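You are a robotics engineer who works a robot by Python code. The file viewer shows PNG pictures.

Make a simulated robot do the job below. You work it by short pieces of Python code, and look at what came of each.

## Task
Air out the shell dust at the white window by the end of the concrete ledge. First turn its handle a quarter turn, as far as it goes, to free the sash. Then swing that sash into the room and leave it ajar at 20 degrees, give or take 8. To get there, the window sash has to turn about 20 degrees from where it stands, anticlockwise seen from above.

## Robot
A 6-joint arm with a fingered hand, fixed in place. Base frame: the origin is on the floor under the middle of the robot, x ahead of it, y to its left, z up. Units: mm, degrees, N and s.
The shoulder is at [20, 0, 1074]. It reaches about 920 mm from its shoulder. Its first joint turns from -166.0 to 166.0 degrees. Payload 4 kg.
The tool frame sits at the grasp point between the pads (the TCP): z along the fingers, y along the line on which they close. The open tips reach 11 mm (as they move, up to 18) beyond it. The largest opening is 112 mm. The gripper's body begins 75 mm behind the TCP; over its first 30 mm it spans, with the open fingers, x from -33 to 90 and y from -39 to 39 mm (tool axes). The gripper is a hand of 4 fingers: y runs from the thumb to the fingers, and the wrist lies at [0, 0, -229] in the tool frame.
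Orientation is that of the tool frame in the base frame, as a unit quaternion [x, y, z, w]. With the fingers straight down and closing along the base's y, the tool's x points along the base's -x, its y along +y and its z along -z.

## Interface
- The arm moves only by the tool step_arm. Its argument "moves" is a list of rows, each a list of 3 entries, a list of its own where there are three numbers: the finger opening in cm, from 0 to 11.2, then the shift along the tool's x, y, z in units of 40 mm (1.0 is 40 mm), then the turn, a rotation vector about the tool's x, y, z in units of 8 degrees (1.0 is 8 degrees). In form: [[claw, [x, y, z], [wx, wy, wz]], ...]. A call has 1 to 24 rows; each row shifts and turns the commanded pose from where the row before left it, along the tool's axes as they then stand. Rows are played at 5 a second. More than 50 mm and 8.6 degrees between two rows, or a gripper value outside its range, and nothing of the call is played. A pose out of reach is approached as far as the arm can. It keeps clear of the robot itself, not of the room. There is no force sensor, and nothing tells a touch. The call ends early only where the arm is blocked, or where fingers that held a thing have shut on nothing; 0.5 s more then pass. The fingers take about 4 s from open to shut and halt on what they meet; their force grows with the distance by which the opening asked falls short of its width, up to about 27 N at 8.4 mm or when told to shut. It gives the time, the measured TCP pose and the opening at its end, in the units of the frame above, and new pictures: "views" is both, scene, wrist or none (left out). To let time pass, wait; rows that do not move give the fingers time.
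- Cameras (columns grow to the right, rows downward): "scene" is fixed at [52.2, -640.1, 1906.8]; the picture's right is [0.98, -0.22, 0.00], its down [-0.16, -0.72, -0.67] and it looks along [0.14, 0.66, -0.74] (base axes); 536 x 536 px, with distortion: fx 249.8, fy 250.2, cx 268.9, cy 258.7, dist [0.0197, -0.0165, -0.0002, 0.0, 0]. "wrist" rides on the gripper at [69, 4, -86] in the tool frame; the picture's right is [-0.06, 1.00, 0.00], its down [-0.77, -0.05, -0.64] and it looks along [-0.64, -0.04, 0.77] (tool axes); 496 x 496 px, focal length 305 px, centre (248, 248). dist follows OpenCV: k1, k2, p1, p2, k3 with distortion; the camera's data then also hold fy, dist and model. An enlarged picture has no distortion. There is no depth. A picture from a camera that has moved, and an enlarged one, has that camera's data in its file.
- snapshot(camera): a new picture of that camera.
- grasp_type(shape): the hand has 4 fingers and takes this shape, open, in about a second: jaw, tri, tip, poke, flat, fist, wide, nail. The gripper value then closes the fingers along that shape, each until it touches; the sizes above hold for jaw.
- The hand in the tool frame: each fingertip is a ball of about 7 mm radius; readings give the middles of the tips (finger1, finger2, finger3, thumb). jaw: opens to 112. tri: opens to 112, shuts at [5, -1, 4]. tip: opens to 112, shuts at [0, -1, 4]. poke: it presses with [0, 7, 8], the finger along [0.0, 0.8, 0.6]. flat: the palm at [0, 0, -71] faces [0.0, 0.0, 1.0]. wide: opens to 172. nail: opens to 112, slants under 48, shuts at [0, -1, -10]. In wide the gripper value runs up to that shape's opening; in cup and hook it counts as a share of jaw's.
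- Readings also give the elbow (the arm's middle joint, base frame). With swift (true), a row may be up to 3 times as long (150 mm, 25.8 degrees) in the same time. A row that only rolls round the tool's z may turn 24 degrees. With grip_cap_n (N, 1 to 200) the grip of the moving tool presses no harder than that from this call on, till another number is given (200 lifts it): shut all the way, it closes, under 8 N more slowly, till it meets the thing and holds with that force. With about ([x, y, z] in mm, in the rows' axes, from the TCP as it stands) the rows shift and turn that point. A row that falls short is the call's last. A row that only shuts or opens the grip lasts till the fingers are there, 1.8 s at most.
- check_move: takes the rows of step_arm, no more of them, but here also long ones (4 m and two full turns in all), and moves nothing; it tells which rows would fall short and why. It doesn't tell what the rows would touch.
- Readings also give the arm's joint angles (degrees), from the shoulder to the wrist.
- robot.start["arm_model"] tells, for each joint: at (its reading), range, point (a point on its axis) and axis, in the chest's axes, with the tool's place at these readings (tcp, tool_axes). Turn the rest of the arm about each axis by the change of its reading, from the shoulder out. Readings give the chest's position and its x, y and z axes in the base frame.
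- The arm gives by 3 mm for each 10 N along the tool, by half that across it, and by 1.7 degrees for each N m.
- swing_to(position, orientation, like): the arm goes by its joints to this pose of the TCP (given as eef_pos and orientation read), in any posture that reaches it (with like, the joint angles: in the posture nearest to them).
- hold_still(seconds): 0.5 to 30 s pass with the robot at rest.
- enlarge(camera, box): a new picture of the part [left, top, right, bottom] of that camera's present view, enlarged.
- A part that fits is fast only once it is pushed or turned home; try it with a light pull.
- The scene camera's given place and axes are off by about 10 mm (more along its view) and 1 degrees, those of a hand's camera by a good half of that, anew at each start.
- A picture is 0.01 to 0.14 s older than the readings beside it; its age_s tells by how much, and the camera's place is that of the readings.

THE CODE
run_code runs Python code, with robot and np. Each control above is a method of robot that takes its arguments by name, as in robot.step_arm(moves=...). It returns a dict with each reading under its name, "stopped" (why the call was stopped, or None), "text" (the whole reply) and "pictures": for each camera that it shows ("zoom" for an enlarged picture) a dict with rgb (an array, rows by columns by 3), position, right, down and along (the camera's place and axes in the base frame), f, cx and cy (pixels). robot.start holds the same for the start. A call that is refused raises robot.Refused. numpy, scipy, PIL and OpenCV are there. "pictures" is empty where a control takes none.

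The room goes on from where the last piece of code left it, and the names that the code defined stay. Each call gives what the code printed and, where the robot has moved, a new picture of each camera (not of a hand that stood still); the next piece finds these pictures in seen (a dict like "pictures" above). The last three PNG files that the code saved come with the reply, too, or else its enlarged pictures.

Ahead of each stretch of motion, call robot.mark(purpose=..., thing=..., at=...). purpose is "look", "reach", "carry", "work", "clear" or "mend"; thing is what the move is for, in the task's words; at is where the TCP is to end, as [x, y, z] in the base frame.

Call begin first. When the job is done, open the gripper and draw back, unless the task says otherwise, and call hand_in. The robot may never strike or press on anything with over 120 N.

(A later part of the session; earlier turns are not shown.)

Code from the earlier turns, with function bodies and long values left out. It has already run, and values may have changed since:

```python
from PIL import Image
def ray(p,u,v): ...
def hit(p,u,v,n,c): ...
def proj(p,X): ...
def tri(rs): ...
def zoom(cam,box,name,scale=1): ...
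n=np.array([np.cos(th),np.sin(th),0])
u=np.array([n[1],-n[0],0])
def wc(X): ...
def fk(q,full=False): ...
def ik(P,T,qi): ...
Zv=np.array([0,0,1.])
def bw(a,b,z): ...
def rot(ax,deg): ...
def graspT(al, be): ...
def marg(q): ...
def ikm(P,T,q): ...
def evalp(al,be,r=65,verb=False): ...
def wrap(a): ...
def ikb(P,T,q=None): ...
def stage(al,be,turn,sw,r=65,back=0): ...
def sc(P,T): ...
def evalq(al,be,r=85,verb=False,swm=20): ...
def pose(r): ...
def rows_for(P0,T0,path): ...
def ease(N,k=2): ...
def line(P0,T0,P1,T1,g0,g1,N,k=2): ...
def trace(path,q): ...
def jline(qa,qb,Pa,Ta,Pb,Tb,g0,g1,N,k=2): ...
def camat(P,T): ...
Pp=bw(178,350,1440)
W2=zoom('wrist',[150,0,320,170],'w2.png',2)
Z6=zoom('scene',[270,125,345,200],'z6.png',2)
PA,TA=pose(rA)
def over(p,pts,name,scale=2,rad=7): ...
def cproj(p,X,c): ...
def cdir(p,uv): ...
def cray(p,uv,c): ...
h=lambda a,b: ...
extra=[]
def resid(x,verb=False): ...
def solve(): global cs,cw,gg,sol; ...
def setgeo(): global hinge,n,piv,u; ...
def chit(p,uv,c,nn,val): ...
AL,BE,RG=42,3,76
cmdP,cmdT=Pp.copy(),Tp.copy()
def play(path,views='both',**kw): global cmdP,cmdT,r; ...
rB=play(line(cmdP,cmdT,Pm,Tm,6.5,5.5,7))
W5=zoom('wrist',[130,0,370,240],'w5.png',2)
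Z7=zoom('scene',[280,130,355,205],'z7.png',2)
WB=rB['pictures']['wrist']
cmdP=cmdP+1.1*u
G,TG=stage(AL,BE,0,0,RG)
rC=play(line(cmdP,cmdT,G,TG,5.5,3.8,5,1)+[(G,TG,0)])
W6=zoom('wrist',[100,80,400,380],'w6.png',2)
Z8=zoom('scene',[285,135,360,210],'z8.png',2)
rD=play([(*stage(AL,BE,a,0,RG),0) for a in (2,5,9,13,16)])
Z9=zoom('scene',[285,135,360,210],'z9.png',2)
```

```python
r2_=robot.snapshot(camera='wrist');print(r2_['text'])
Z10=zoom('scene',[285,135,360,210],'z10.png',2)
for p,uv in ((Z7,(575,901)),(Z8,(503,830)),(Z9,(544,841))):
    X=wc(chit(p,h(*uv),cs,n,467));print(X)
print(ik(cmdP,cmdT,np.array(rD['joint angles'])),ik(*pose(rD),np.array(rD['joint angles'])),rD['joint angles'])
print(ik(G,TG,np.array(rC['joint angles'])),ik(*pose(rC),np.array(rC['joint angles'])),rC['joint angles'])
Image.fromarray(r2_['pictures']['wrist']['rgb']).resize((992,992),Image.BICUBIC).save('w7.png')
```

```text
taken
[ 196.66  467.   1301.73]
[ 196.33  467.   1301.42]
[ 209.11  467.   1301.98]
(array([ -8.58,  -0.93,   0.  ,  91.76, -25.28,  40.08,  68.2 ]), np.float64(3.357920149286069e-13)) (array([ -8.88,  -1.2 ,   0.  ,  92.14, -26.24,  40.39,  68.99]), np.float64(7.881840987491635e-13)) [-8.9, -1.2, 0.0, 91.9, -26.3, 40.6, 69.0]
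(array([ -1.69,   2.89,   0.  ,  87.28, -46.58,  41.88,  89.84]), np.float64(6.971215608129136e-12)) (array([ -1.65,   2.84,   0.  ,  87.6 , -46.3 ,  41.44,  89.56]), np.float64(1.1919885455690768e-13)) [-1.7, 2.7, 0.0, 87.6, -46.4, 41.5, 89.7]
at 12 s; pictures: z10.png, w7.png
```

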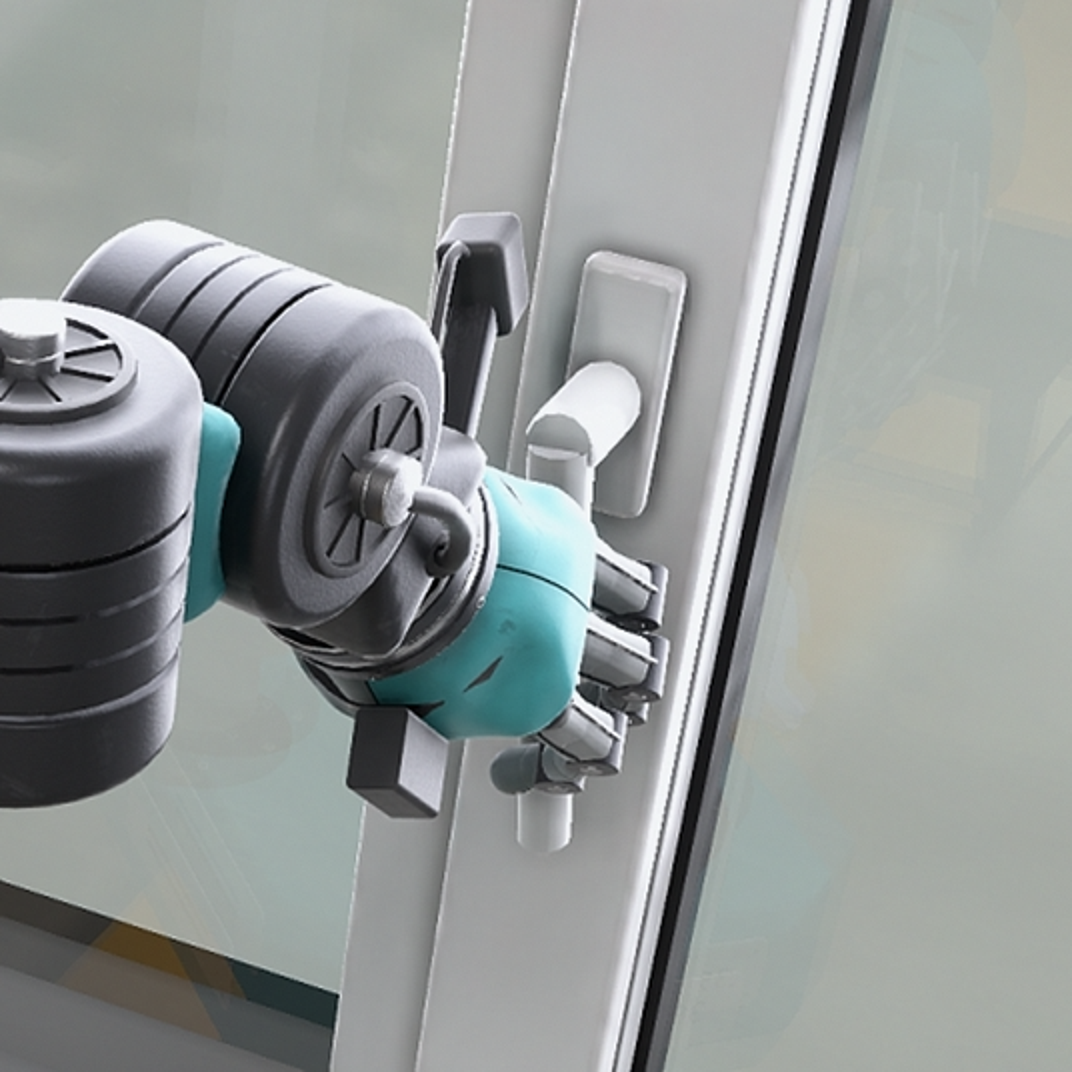

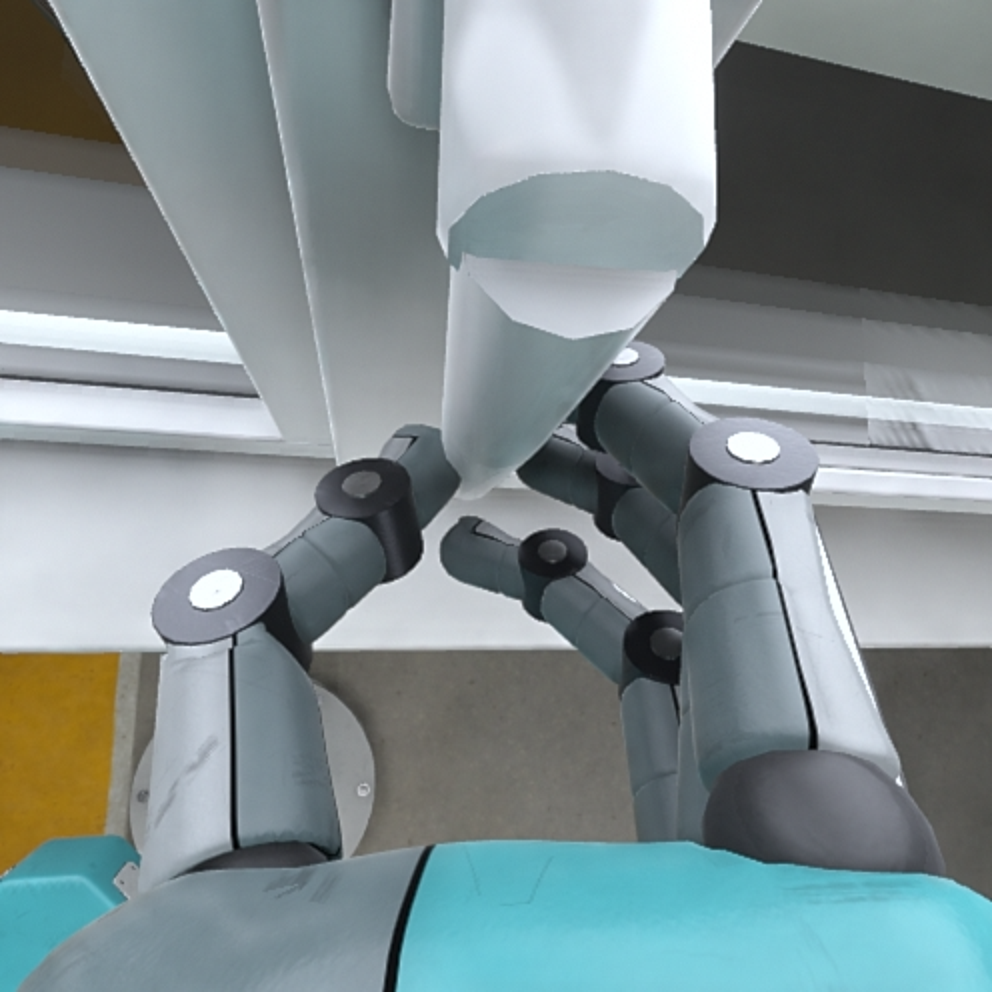

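```python
rE=play([(*stage(AL,BE,a,0,RG),0) for a in (18.5,21)])
Z11=zoom('scene',[285,135,360,210],'z11.png',2)
```

```text
time_s: 12.6
eef_pos: [476.9, 179.8, 1346.9]
orientation: [0.792, 0.443, 0.42, -0.015]
grip_width: 8.2
shape: jaw
fingertips: [[18.3, 7.4, 5.1], [0.0, 10.0, 3.3], [-19.5, -7.0, -1.3], [0.6, -13.0, 2.5]]
joint angles: [-11.2, -2.1, 0.0, 93.3, -19.9, 39.0, 62.4]
elbow: [41.8, 4.1, 1463.9]
joints allow a turn about the tool's z of: [110.0, -230.0]
chest position: [-0.1, 0.2, 1073.3]
chest axes: [[1.0, 0.0, 0.0006], [0.0, 1.0, -0.0006], [-0.0006, 0.0006, 1.0]]
err unz [-9.24 -1.76 -2.15] rot [-0.49  0.56  0.87]
at 13 s; pictures: scene, wrist, z11.png
```

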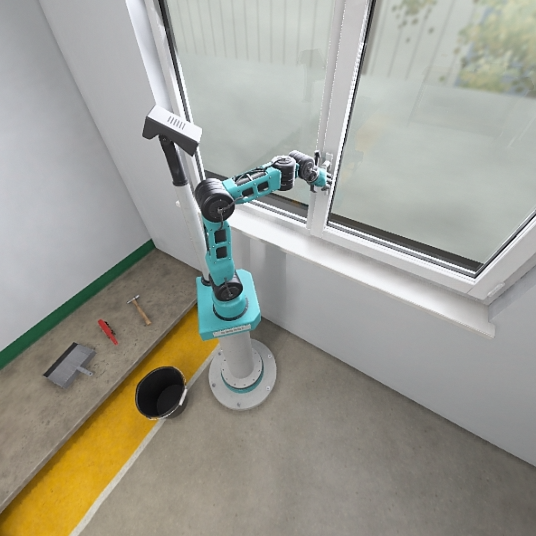

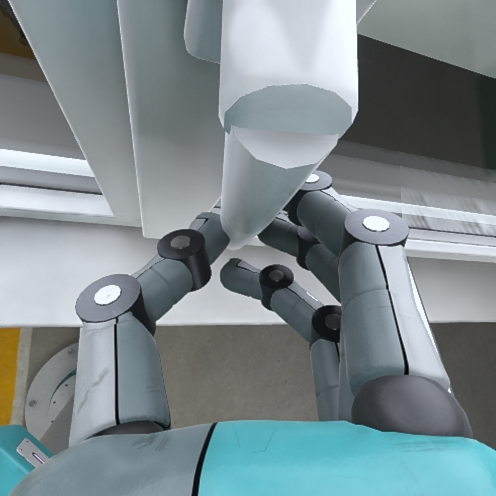

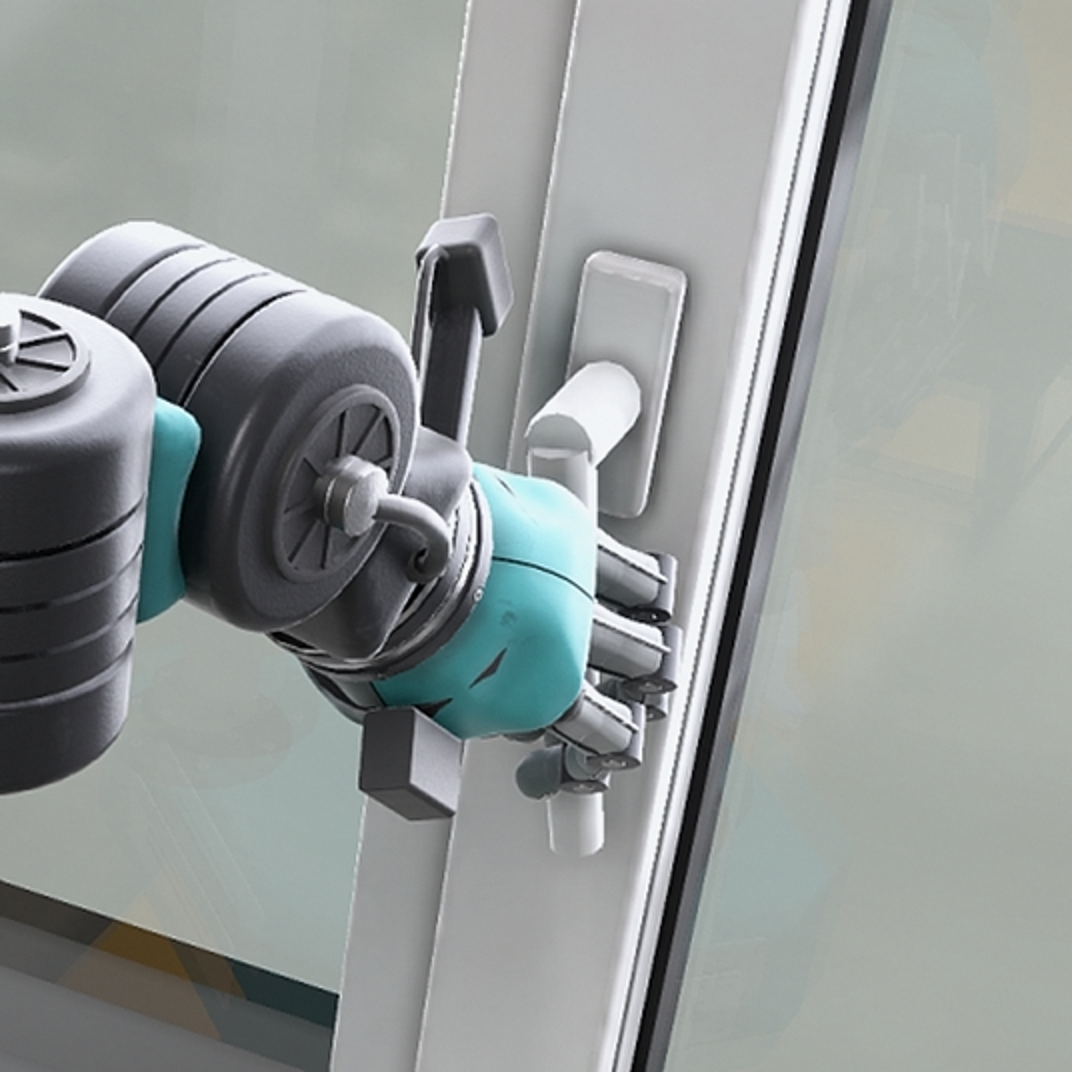

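```python
def st2(ap,ao,sw=0,al=None):
    return stage(AL,BE,ap,sw,RG)[0],stage(AL if al is None else al,BE,ao,sw,RG)[1]
rF=play([(*st2(21+69*t,21+66*t),0) for t in ease(15,1)])
Z12=zoom('scene',[295,130,370,205],'z12.png',2)
```

```text
time_s: 16.0
eef_pos: [518.0, 142.2, 1407.6]
orientation: [0.51, 0.54, 0.487, 0.46]
grip_width: 8.6
shape: jaw
fingertips: [[19.2, 7.1, 4.8], [-0.4, 9.3, 3.2], [-19.5, -7.0, -1.3], [0.0, -14.5, 3.1]]
joint angles: [-32.7, -4.8, 0.0, 108.6, 29.5, -6.2, 6.8]
elbow: [23.0, 2.0, 1464.2]
joints allow a turn about the tool's z of: [160.0, -170.0]
chest position: [0.7, 0.4, 1074.4]
chest axes: [[1.0, 0.0, 0.0], [0.0, 1.0, -0.0001], [0.0, 0.0001, 1.0]]
err unz [ -2.34   0.34 -12.4 ] rot [-1.39  0.95 -0.18]
at 16 s; pictures: scene, wrist, z12.png
```

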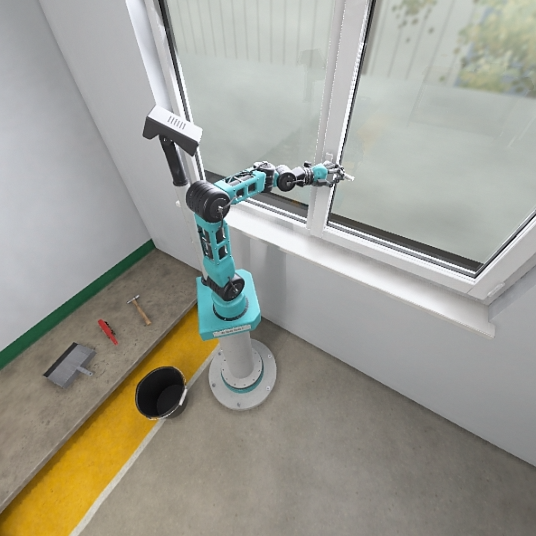

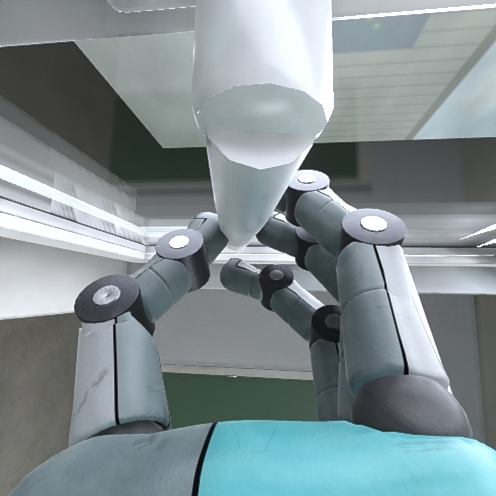

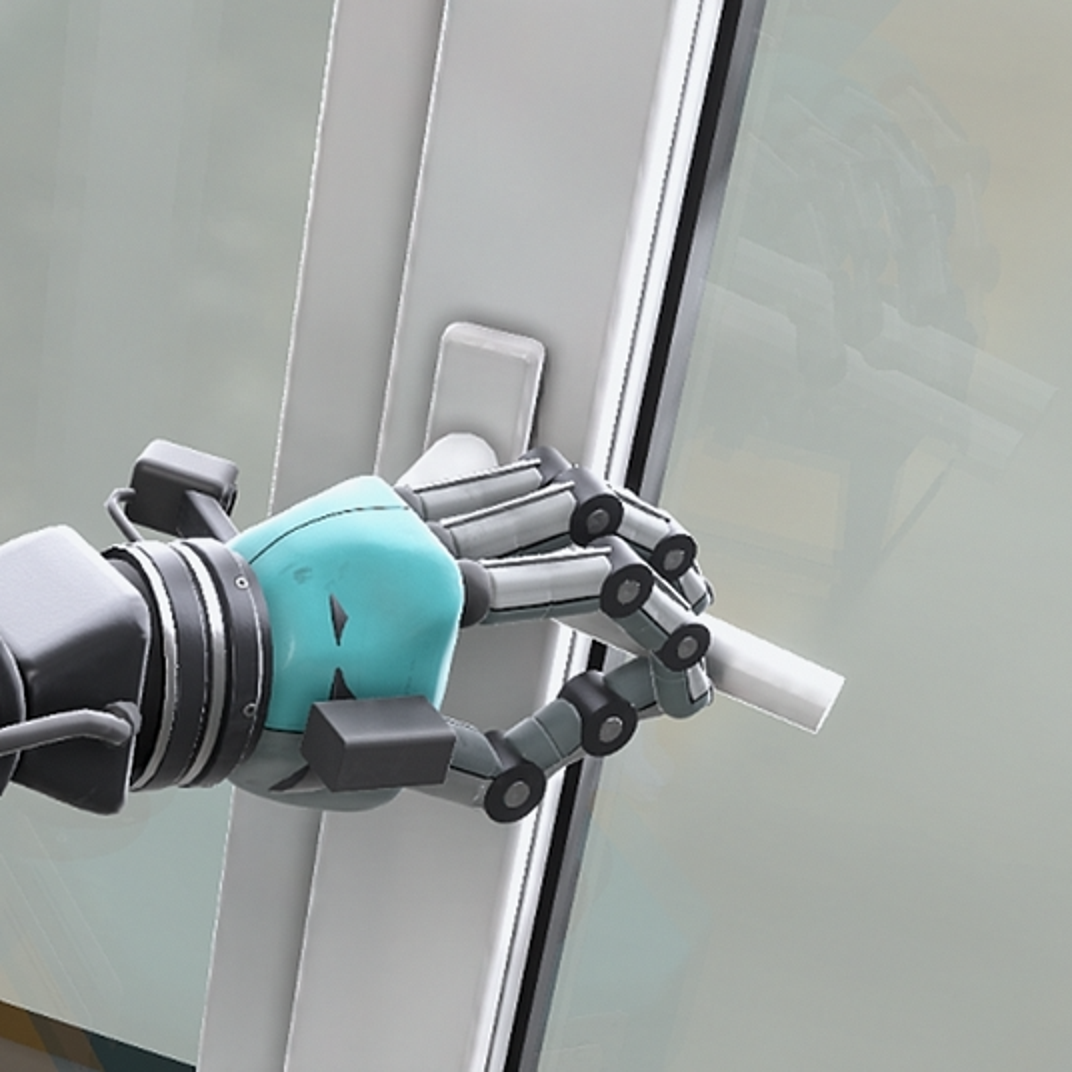

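```python
pv=wc(chit(Z6,h(771,592),cs,n,467))
def lang(p,uv):
    X=wc(chit(p,h(*uv),cs,n,467))-pv;return np.degrees(np.arctan2(X[0],-X[2])),np.linalg.norm(X)
print(lang(Z7,(575,901)),lang(Z12,(830,705)))
a_now=lang(Z12,(830,705))[0]
ap=min(90+(90-a_now)+1,103);print(ap)
rG=play([(*st2(90+(ap-90)*t,87+7*t),0) for t in (.3,.6,.85,1)])
Z13=zoom('scene',[295,130,370,205],'z13.png',2)
```

```text
(np.float64(1.1973926817004379), np.float64(116.73471338631423)) (np.float64(80.81476873664485), np.float64(120.59889187309349))
100.18523126335515
time_s: 17.2
eef_pos: [517.4, 139.5, 1423.2]
orientation: [0.465, 0.544, 0.483, 0.504]
grip_width: 9.5
shape: jaw
fingertips: [[18.9, 4.9, 5.3], [-0.1, 6.7, 1.8], [-19.5, -7.0, -1.3], [-0.4, -17.1, 2.3]]
joint angles: [-33.0, -4.8, 0.0, 109.0, 30.5, -10.9, 1.5]
elbow: [24.1, -0.2, 1464.1]
joints allow a turn about the tool's z of: [170.0, -170.0]
chest position: [0.8, 0.2, 1074.4]
chest axes: [[1.0, 0.0, -0.0002], [0.0, 1.0, 0.0001], [0.0002, -0.0001, 1.0]]
err unz [  0.33  -2.01 -10.24] rot [-1.87  0.73 -0.04]
at 17 s; pictures: scene, wrist, z13.png
```

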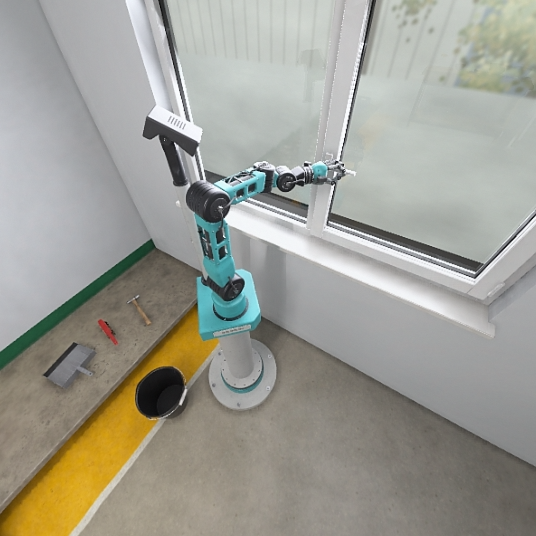

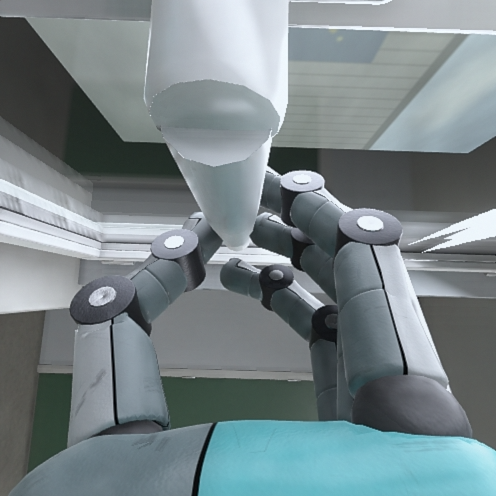

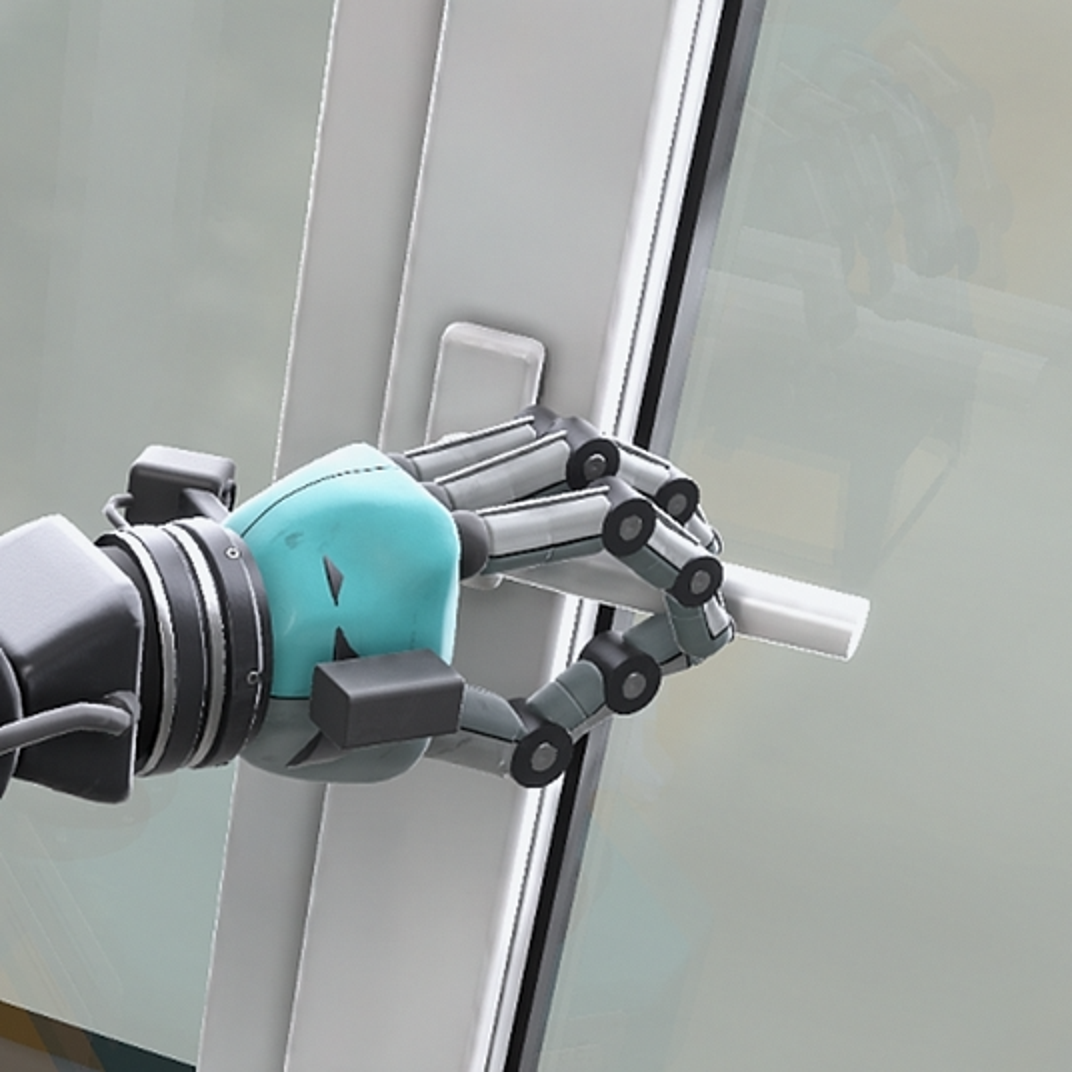

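```python
print(lang(Z13,(858,630)))
W8=zoom('wrist',[120,70,320,270],'w8.png',2)
def swingpath(s0,s1,N,k=1):
    out=[]
    for t in ease(N,k):
        sw=s0+(s1-s0)*t
        f=min(1,sw/2.5)
        out.append((*st2(ap+(95-ap)*f,94+(92.5-94)*f,sw,AL+3*np.clip((sw-8)/12,0,1)),0))
    return out
pth=swingpath(0,20,22,3)
trace(pth,np.array(rG['joint angles']))
print(robot.check_move(moves=rows_for(cmdP,cmdT,pth))['text'])
```

```text
(np.float64(91.15370627137146), np.float64(121.13010308958002))
[ 270.31  461.7  1432.73] [-32.24  -5.3    0.   109.14  29.45 -12.47   1.91] 0.0 cam [ 153.5   465.64 1424.65]
[ 270.93  455.7  1431.3 ] [-31.07  -6.32   0.   110.22  27.69 -12.5    1.79] 0.0 cam [ 154.05  458.57 1423.86]
[ 271.92  446.71 1429.14] [-29.13  -7.82   0.   111.76  24.88 -12.51   1.55] 0.0 cam [ 154.96  447.97 1422.68]
[ 273.31  434.75 1426.62] [-26.19  -9.76   0.   113.65  20.78 -12.47   1.03] 0.0 cam [ 156.28  433.86 1421.28]
[ 274.66  422.81 1426.62] [-22.85 -11.62   0.   115.2   16.27 -12.51  -0.08] 0.0 cam [ 157.66  419.77 1421.28]
[ 276.22  410.9  1426.62] [-18.96 -13.35   0.   116.58  11.2  -12.45  -1.31] 0.0 cam [ 159.3   405.7  1421.28]
[ 278.    399.01 1426.62] [-14.46 -14.92   0.   117.8    5.5  -12.28  -2.63] 0.0 cam [ 161.2   391.67 1421.28]
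[ 280.01  387.16 1426.62] [ -9.31 -16.29   0.   118.84  -0.84 -12.01  -4.04] 0.0 cam [ 163.36  377.68 1421.28]
[ 282.22  375.35 1426.62] [ -3.52 -17.42   0.   119.71  -7.83 -11.64  -5.52] 0.0 cam [ 165.77  363.72 1421.28]
[ 284.66  363.58 1426.62] [  2.35 -18.3    0.   120.44 -14.64 -11.22  -6.91] 0.0 cam [ 168.38  350.3  1421.26]
[ 287.31  351.86 1426.62] [  8.62 -18.92   0.   121.01 -21.81 -10.73  -8.33] 0.0 cam [ 171.23  336.98 1421.23]
[ 290.18  340.19 1426.62] [ 15.2  -19.24   0.   121.42 -29.28 -10.16  -9.79] 0.0 cam [ 174.31  323.71 1421.2 ]
[ 293.26  328.57 1426.62] [ 21.88 -19.24   0.   121.67 -36.84  -9.52 -11.29] 0.0 cam [ 177.63  310.5  1421.18]
[ 296.55  317.01 1426.62] [ 28.45 -18.93   0.   121.76 -44.27  -8.79 -12.79] 0.0 cam [ 181.19  297.35 1421.15]
[ 300.05  305.52 1426.62] [ 34.7  -18.32   0.   121.69 -51.35  -7.99 -14.29] 0.0 cam [ 184.97  284.26 1421.12]
[ 303.77  294.09 1426.62] [ 40.5  -17.44   0.   121.47 -57.94  -7.11 -15.73] 0.0 cam [ 188.99  271.25 1421.1 ]
[ 307.69  282.73 1426.62] [ 45.74 -16.33   0.   121.09 -63.95  -6.17 -17.11] 0.0 cam [ 193.24  258.31 1421.07]
[ 311.82  271.44 1426.62] [ 50.41 -15.02   0.   120.54 -69.35  -5.18 -18.38] 0.0 cam [ 197.73  245.45 1421.05]
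[ 316.16  260.24 1426.62] [ 54.52 -13.55   0.   119.83 -74.16  -4.16 -19.53] 0.0 cam [ 202.43  232.68 1421.02]
[ 319.55  251.88 1426.62] [ 57.26 -12.36   0.   119.18 -77.4   -3.39 -20.3 ] 0.0 cam [ 206.11  223.15 1421.  ]
[ 321.87  246.34 1426.62] [ 58.93 -11.53   0.   118.7  -79.41  -2.88 -20.76] 0.0 cam [ 208.64  216.83 1420.99]
[ 323.05  243.58 1426.62] [ 59.72 -11.1    0.   118.44 -80.37  -2.62 -20.97] 0.0 cam [ 209.92  213.67 1420.98]
every row is in reach
fingertips at the last pose, as now bent (base frame): [[398.0, -34.0, 1430.0], [402.0, -53.0, 1433.0], [406.0, -73.0, 1421.0], [404.0, -54.0, 1409.0]]
at 17 s; pictures: scene, wrist, w8.png
```

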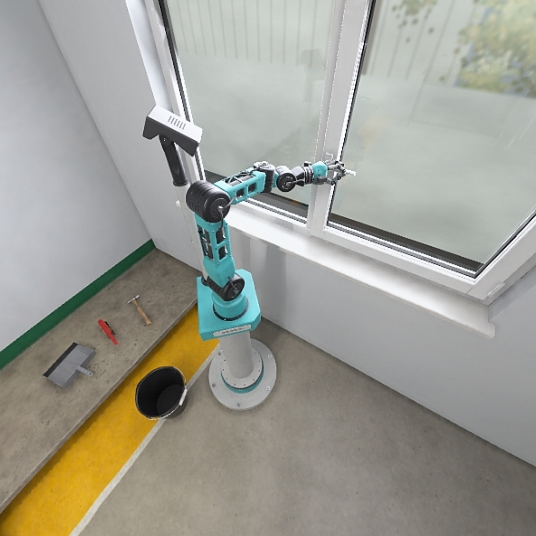

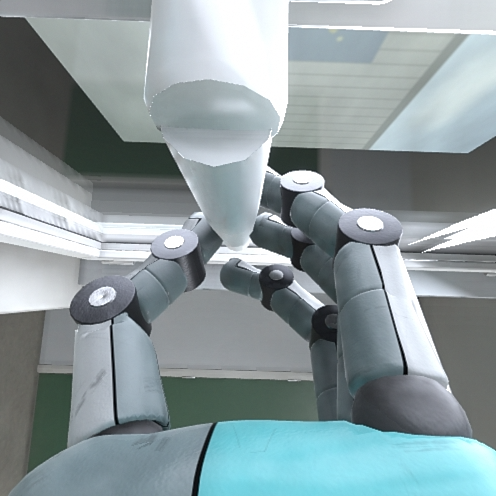

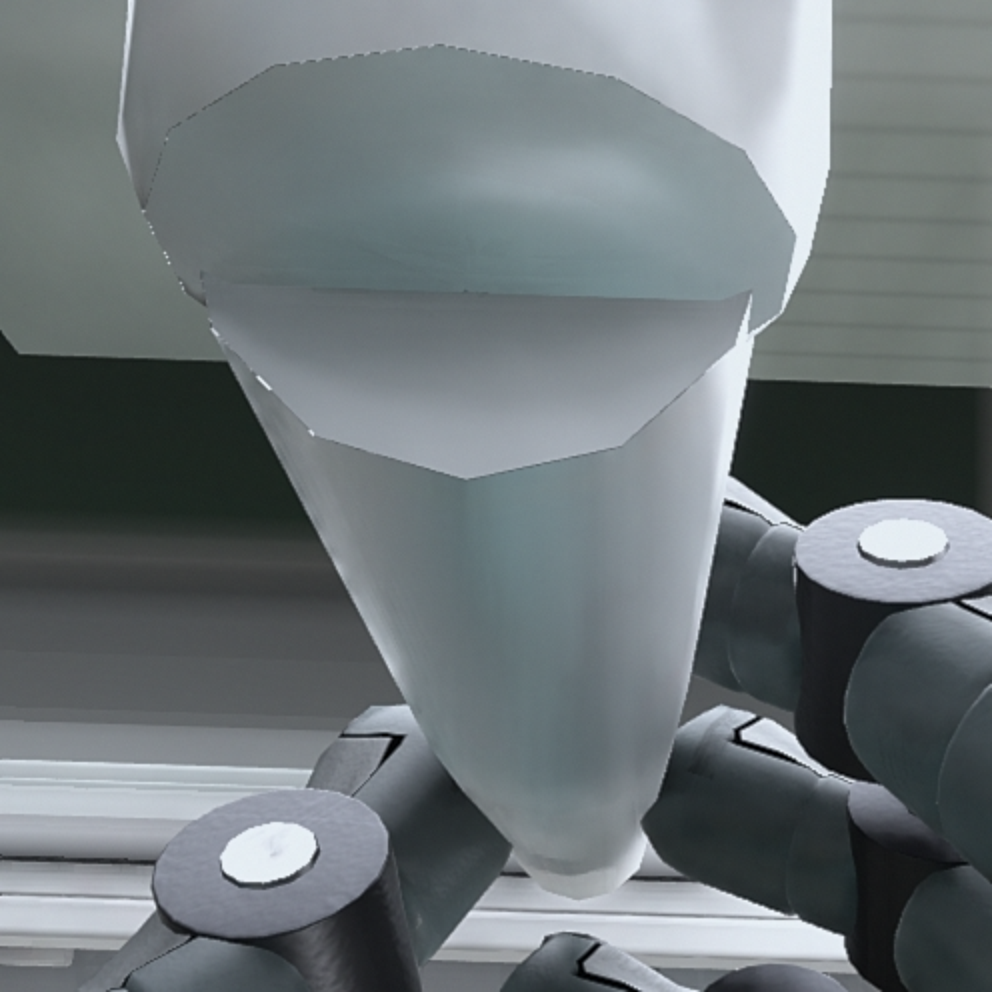

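```python
a=wc(chit(W8,h(477,283),cw,u,195.2));b=wc(chit(W8,h(581,848),cw,u,195.2+118));print(a,b,90+np.degrees(np.arctan2(b[2]-a[2],118)))
a=wc(chit(W6,h(456,152),cw,Zv,1419));b=wc(chit(W6,h(519,530),cw,Zv,1419-118));print(a,b,np.degrees(np.arctan2(b[0]-a[0],118)))
```

```text
[ 195.2   465.94 1418.33] [ 313.2   467.04 1418.82] 90.23808895133558
[ 195.7   467.02 1419.  ] [ 196.8   468.75 1301.  ] 0.5345995745879533
at 17 s; pictures: none, as the robot has not moved
```

```python
robot.mark(purpose='work',thing='window sash',at=[float(x) for x in pth[-1][0]])
rH=play([(*st2(ap-1.5*f,94,1.4*f),0) for f in (.2,.5,.8,1)])
Z14=zoom('scene',[295,130,370,205],'z14.png',2)
Z15=zoom('scene',[265,180,355,270],'z15.png',2)
```

```text
time_s: 18.9
eef_pos: [507.8, 128.2, 1435.0]
orientation: [0.454, 0.534, 0.505, 0.504]
grip_width: 0.2
shape: jaw
fingertips: [[19.0, -5.6, -0.3], [0.0, 11.6, 4.4], [-18.9, -9.6, -1.5], [0.4, 6.5, -3.4]]
joint angles: [-29.5, -7.6, 0.0, 111.2, 25.5, -13.3, 1.2]
elbow: [8.7, -6.0, 1464.2]
joints allow a turn about the tool's z of: [170.0, -170.0]
chest position: [0.6, 0.3, 1074.4]
chest axes: [[1.0, 0.0, 0.0], [0.0, 1.0, 0.0], [0.0, 0.0, 1.0]]
stopped in row 4: the held thing left the tool; the commanded pose is now the measured one
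err unz [-0.   -0.83  3.52] rot [ 0.69 -0.06 -0.01]
at 19 s; pictures: scene, wrist, z14.png, z15.png
```

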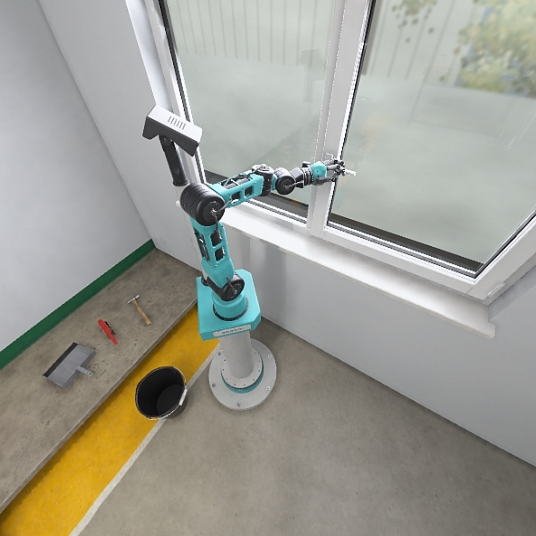

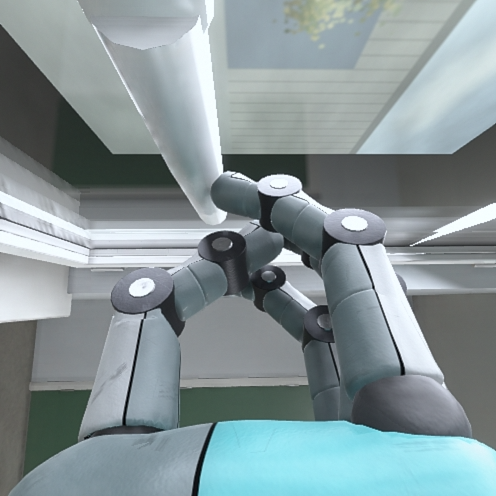

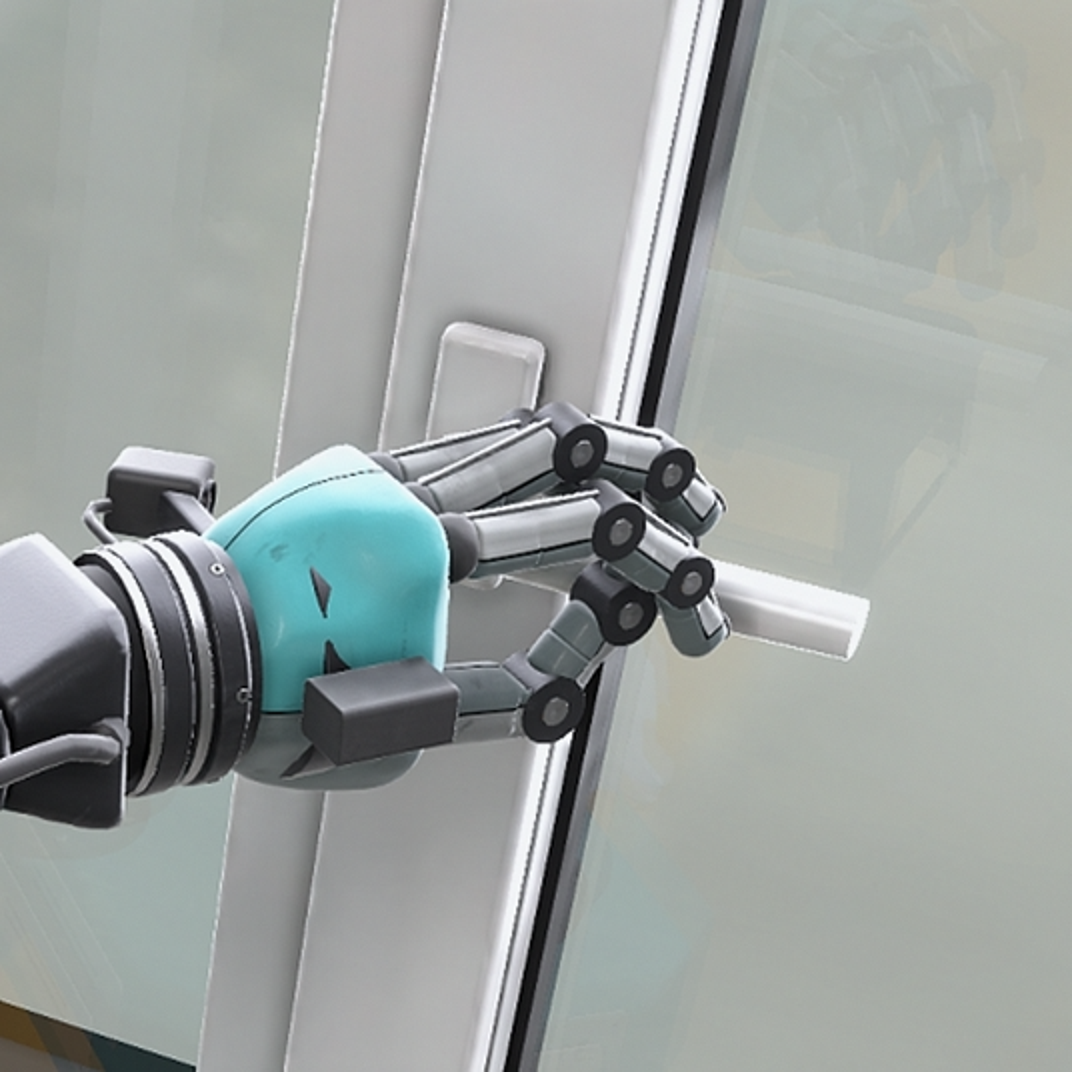

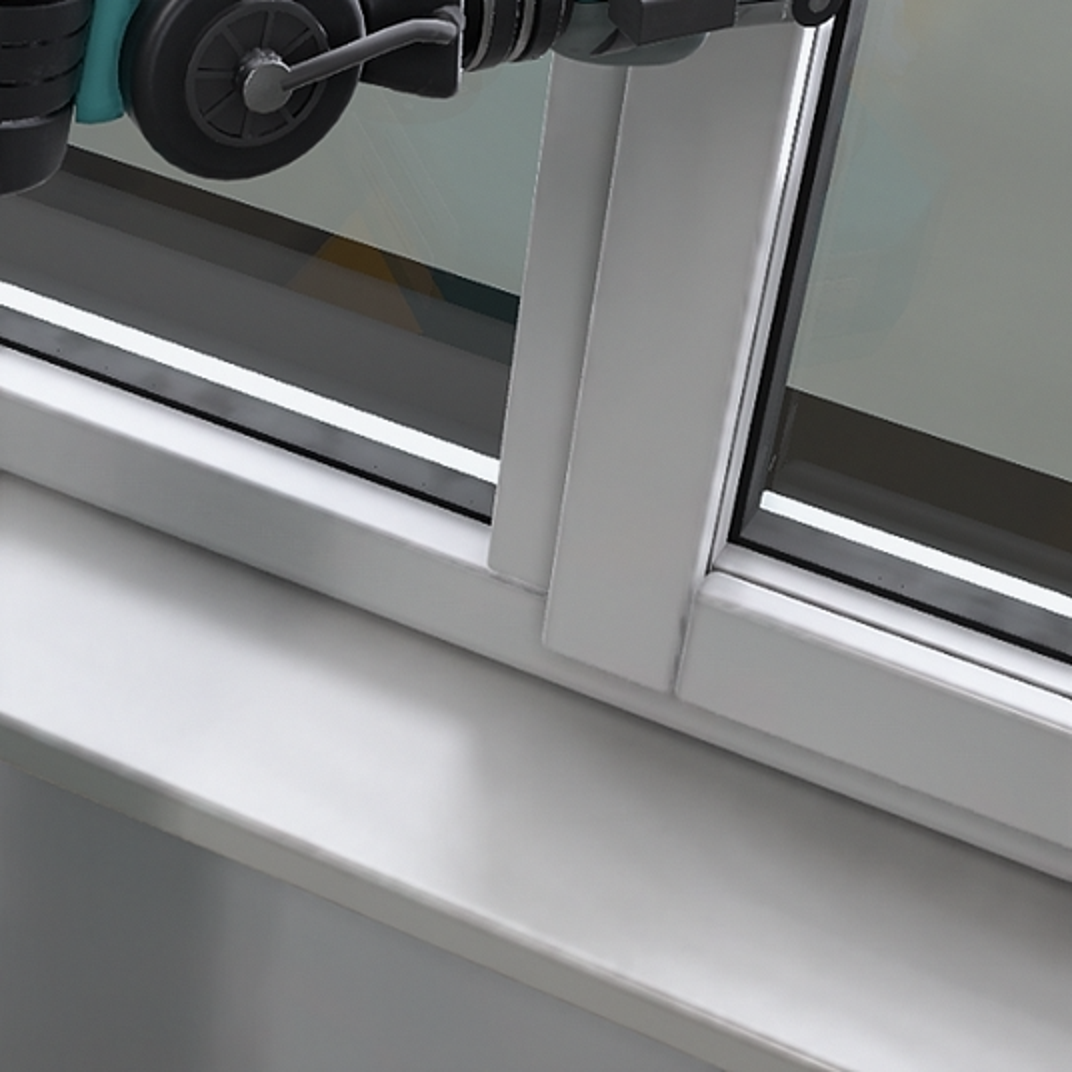

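```python
cmdP,cmdT=pose(rH)
piv=bw(195.2,466.5,1418.5)
AL,BE,RG,DEP=40,15,72,16
G2,T2=stage(AL,BE,90,0,RG,-DEP)
print(wc(cmdP),wc(G2))
ln_=line(cmdP,cmdT,G2,T2,5.2,4.4,6,1)
pth=[(cmdP,cmdT,5.2)]
for (P,T,g),t in zip(ln_,ease(6,1)):
    P=P.copy();P[2]=cmdP[2]+(G2[2]-cmdP[2])*(1-(1-t)**2);pth.append((P,T,g))
robot.mark(purpose='mend',thing='window handle',at=[float(x) for x in G2])
rI=play(pth)
Z16=zoom('scene',[295,130,370,205],'z16.png',2)
```

```text
[ 271.43  447.91 1435.  ] [ 277.48  478.34 1415.33]
time_s: 21.5
eef_pos: [533.4, 145.5, 1414.6]
orientation: [0.477, 0.613, 0.422, 0.467]
grip_width: 44.1
shape: jaw
fingertips: [[19.2, 28.8, 3.9], [-0.1, 29.4, 3.5], [-18.8, 29.4, 5.3], [0.0, -30.8, 2.9]]
joint angles: [-29.9, -2.7, 0.0, 100.4, 25.1, 5.0, -6.7]
elbow: [34.4, 9.2, 1466.9]
joints allow a turn about the tool's z of: [170.0, -160.0]
chest position: [0.6, 0.3, 1074.4]
chest axes: [[1.0, 0.0, 0.0], [0.0, 1.0, 0.0], [0.0, 0.0, 1.0]]
err unz [ 0.02 -0.14 -0.73] rot [-0.55  0.17 -0.14]
at 22 s; pictures: scene, wrist, z16.png
```

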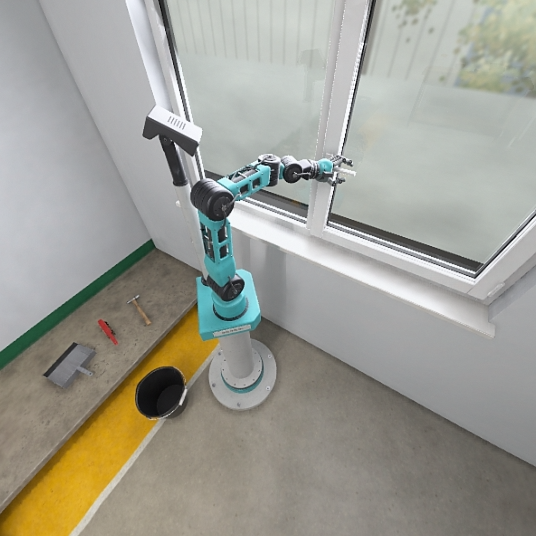

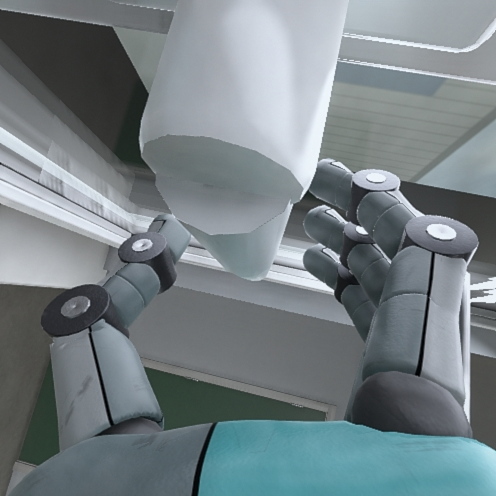

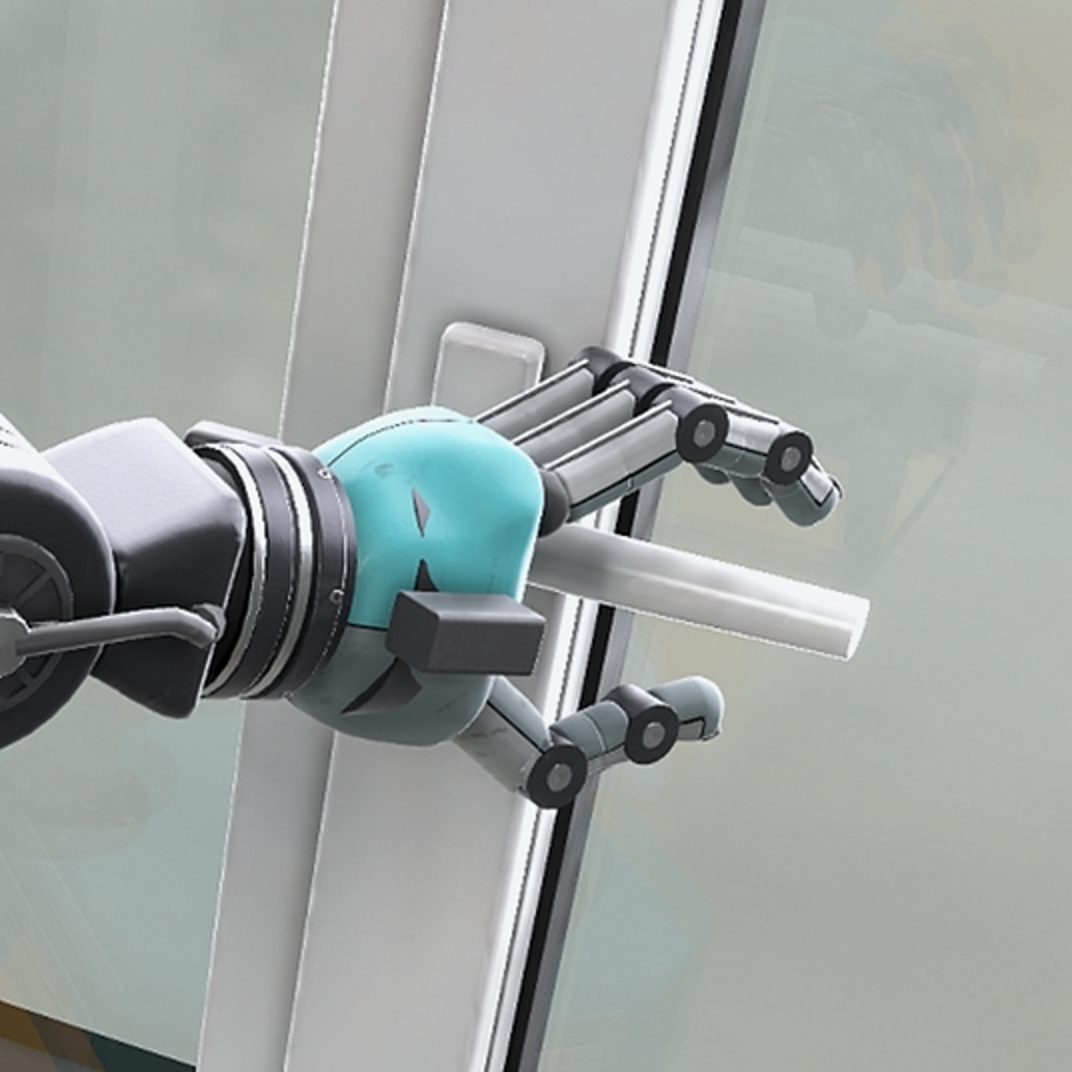

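```python
rJ=play([(G2,T2,0)])
Z17=zoom('scene',[295,130,370,205],'z17.png',2)
```

```text
time_s: 24.0
eef_pos: [533.2, 144.2, 1413.9]
orientation: [0.476, 0.613, 0.423, 0.468]
grip_width: 1.4
shape: jaw
fingertips: [[18.9, -6.7, -2.2], [0.0, 9.6, 4.4], [-19.0, 2.0, -1.2], [-0.6, 2.4, -2.8]]
joint angles: [-29.8, -2.7, 0.0, 100.6, 25.1, 4.6, -6.7]
elbow: [35.8, 9.2, 1464.5]
joints allow a turn about the tool's z of: [170.0, -160.0]
chest position: [0.6, 0.3, 1074.4]
chest axes: [[1.0, 0.0, 0.0], [0.0, 1.0, 0.0], [0.0, 0.0, 1.0]]
err unz [ 0.79 -1.2  -1.43] rot [-0.45  0.02 -0.07]
at 24 s; pictures: scene, wrist, z17.png
```

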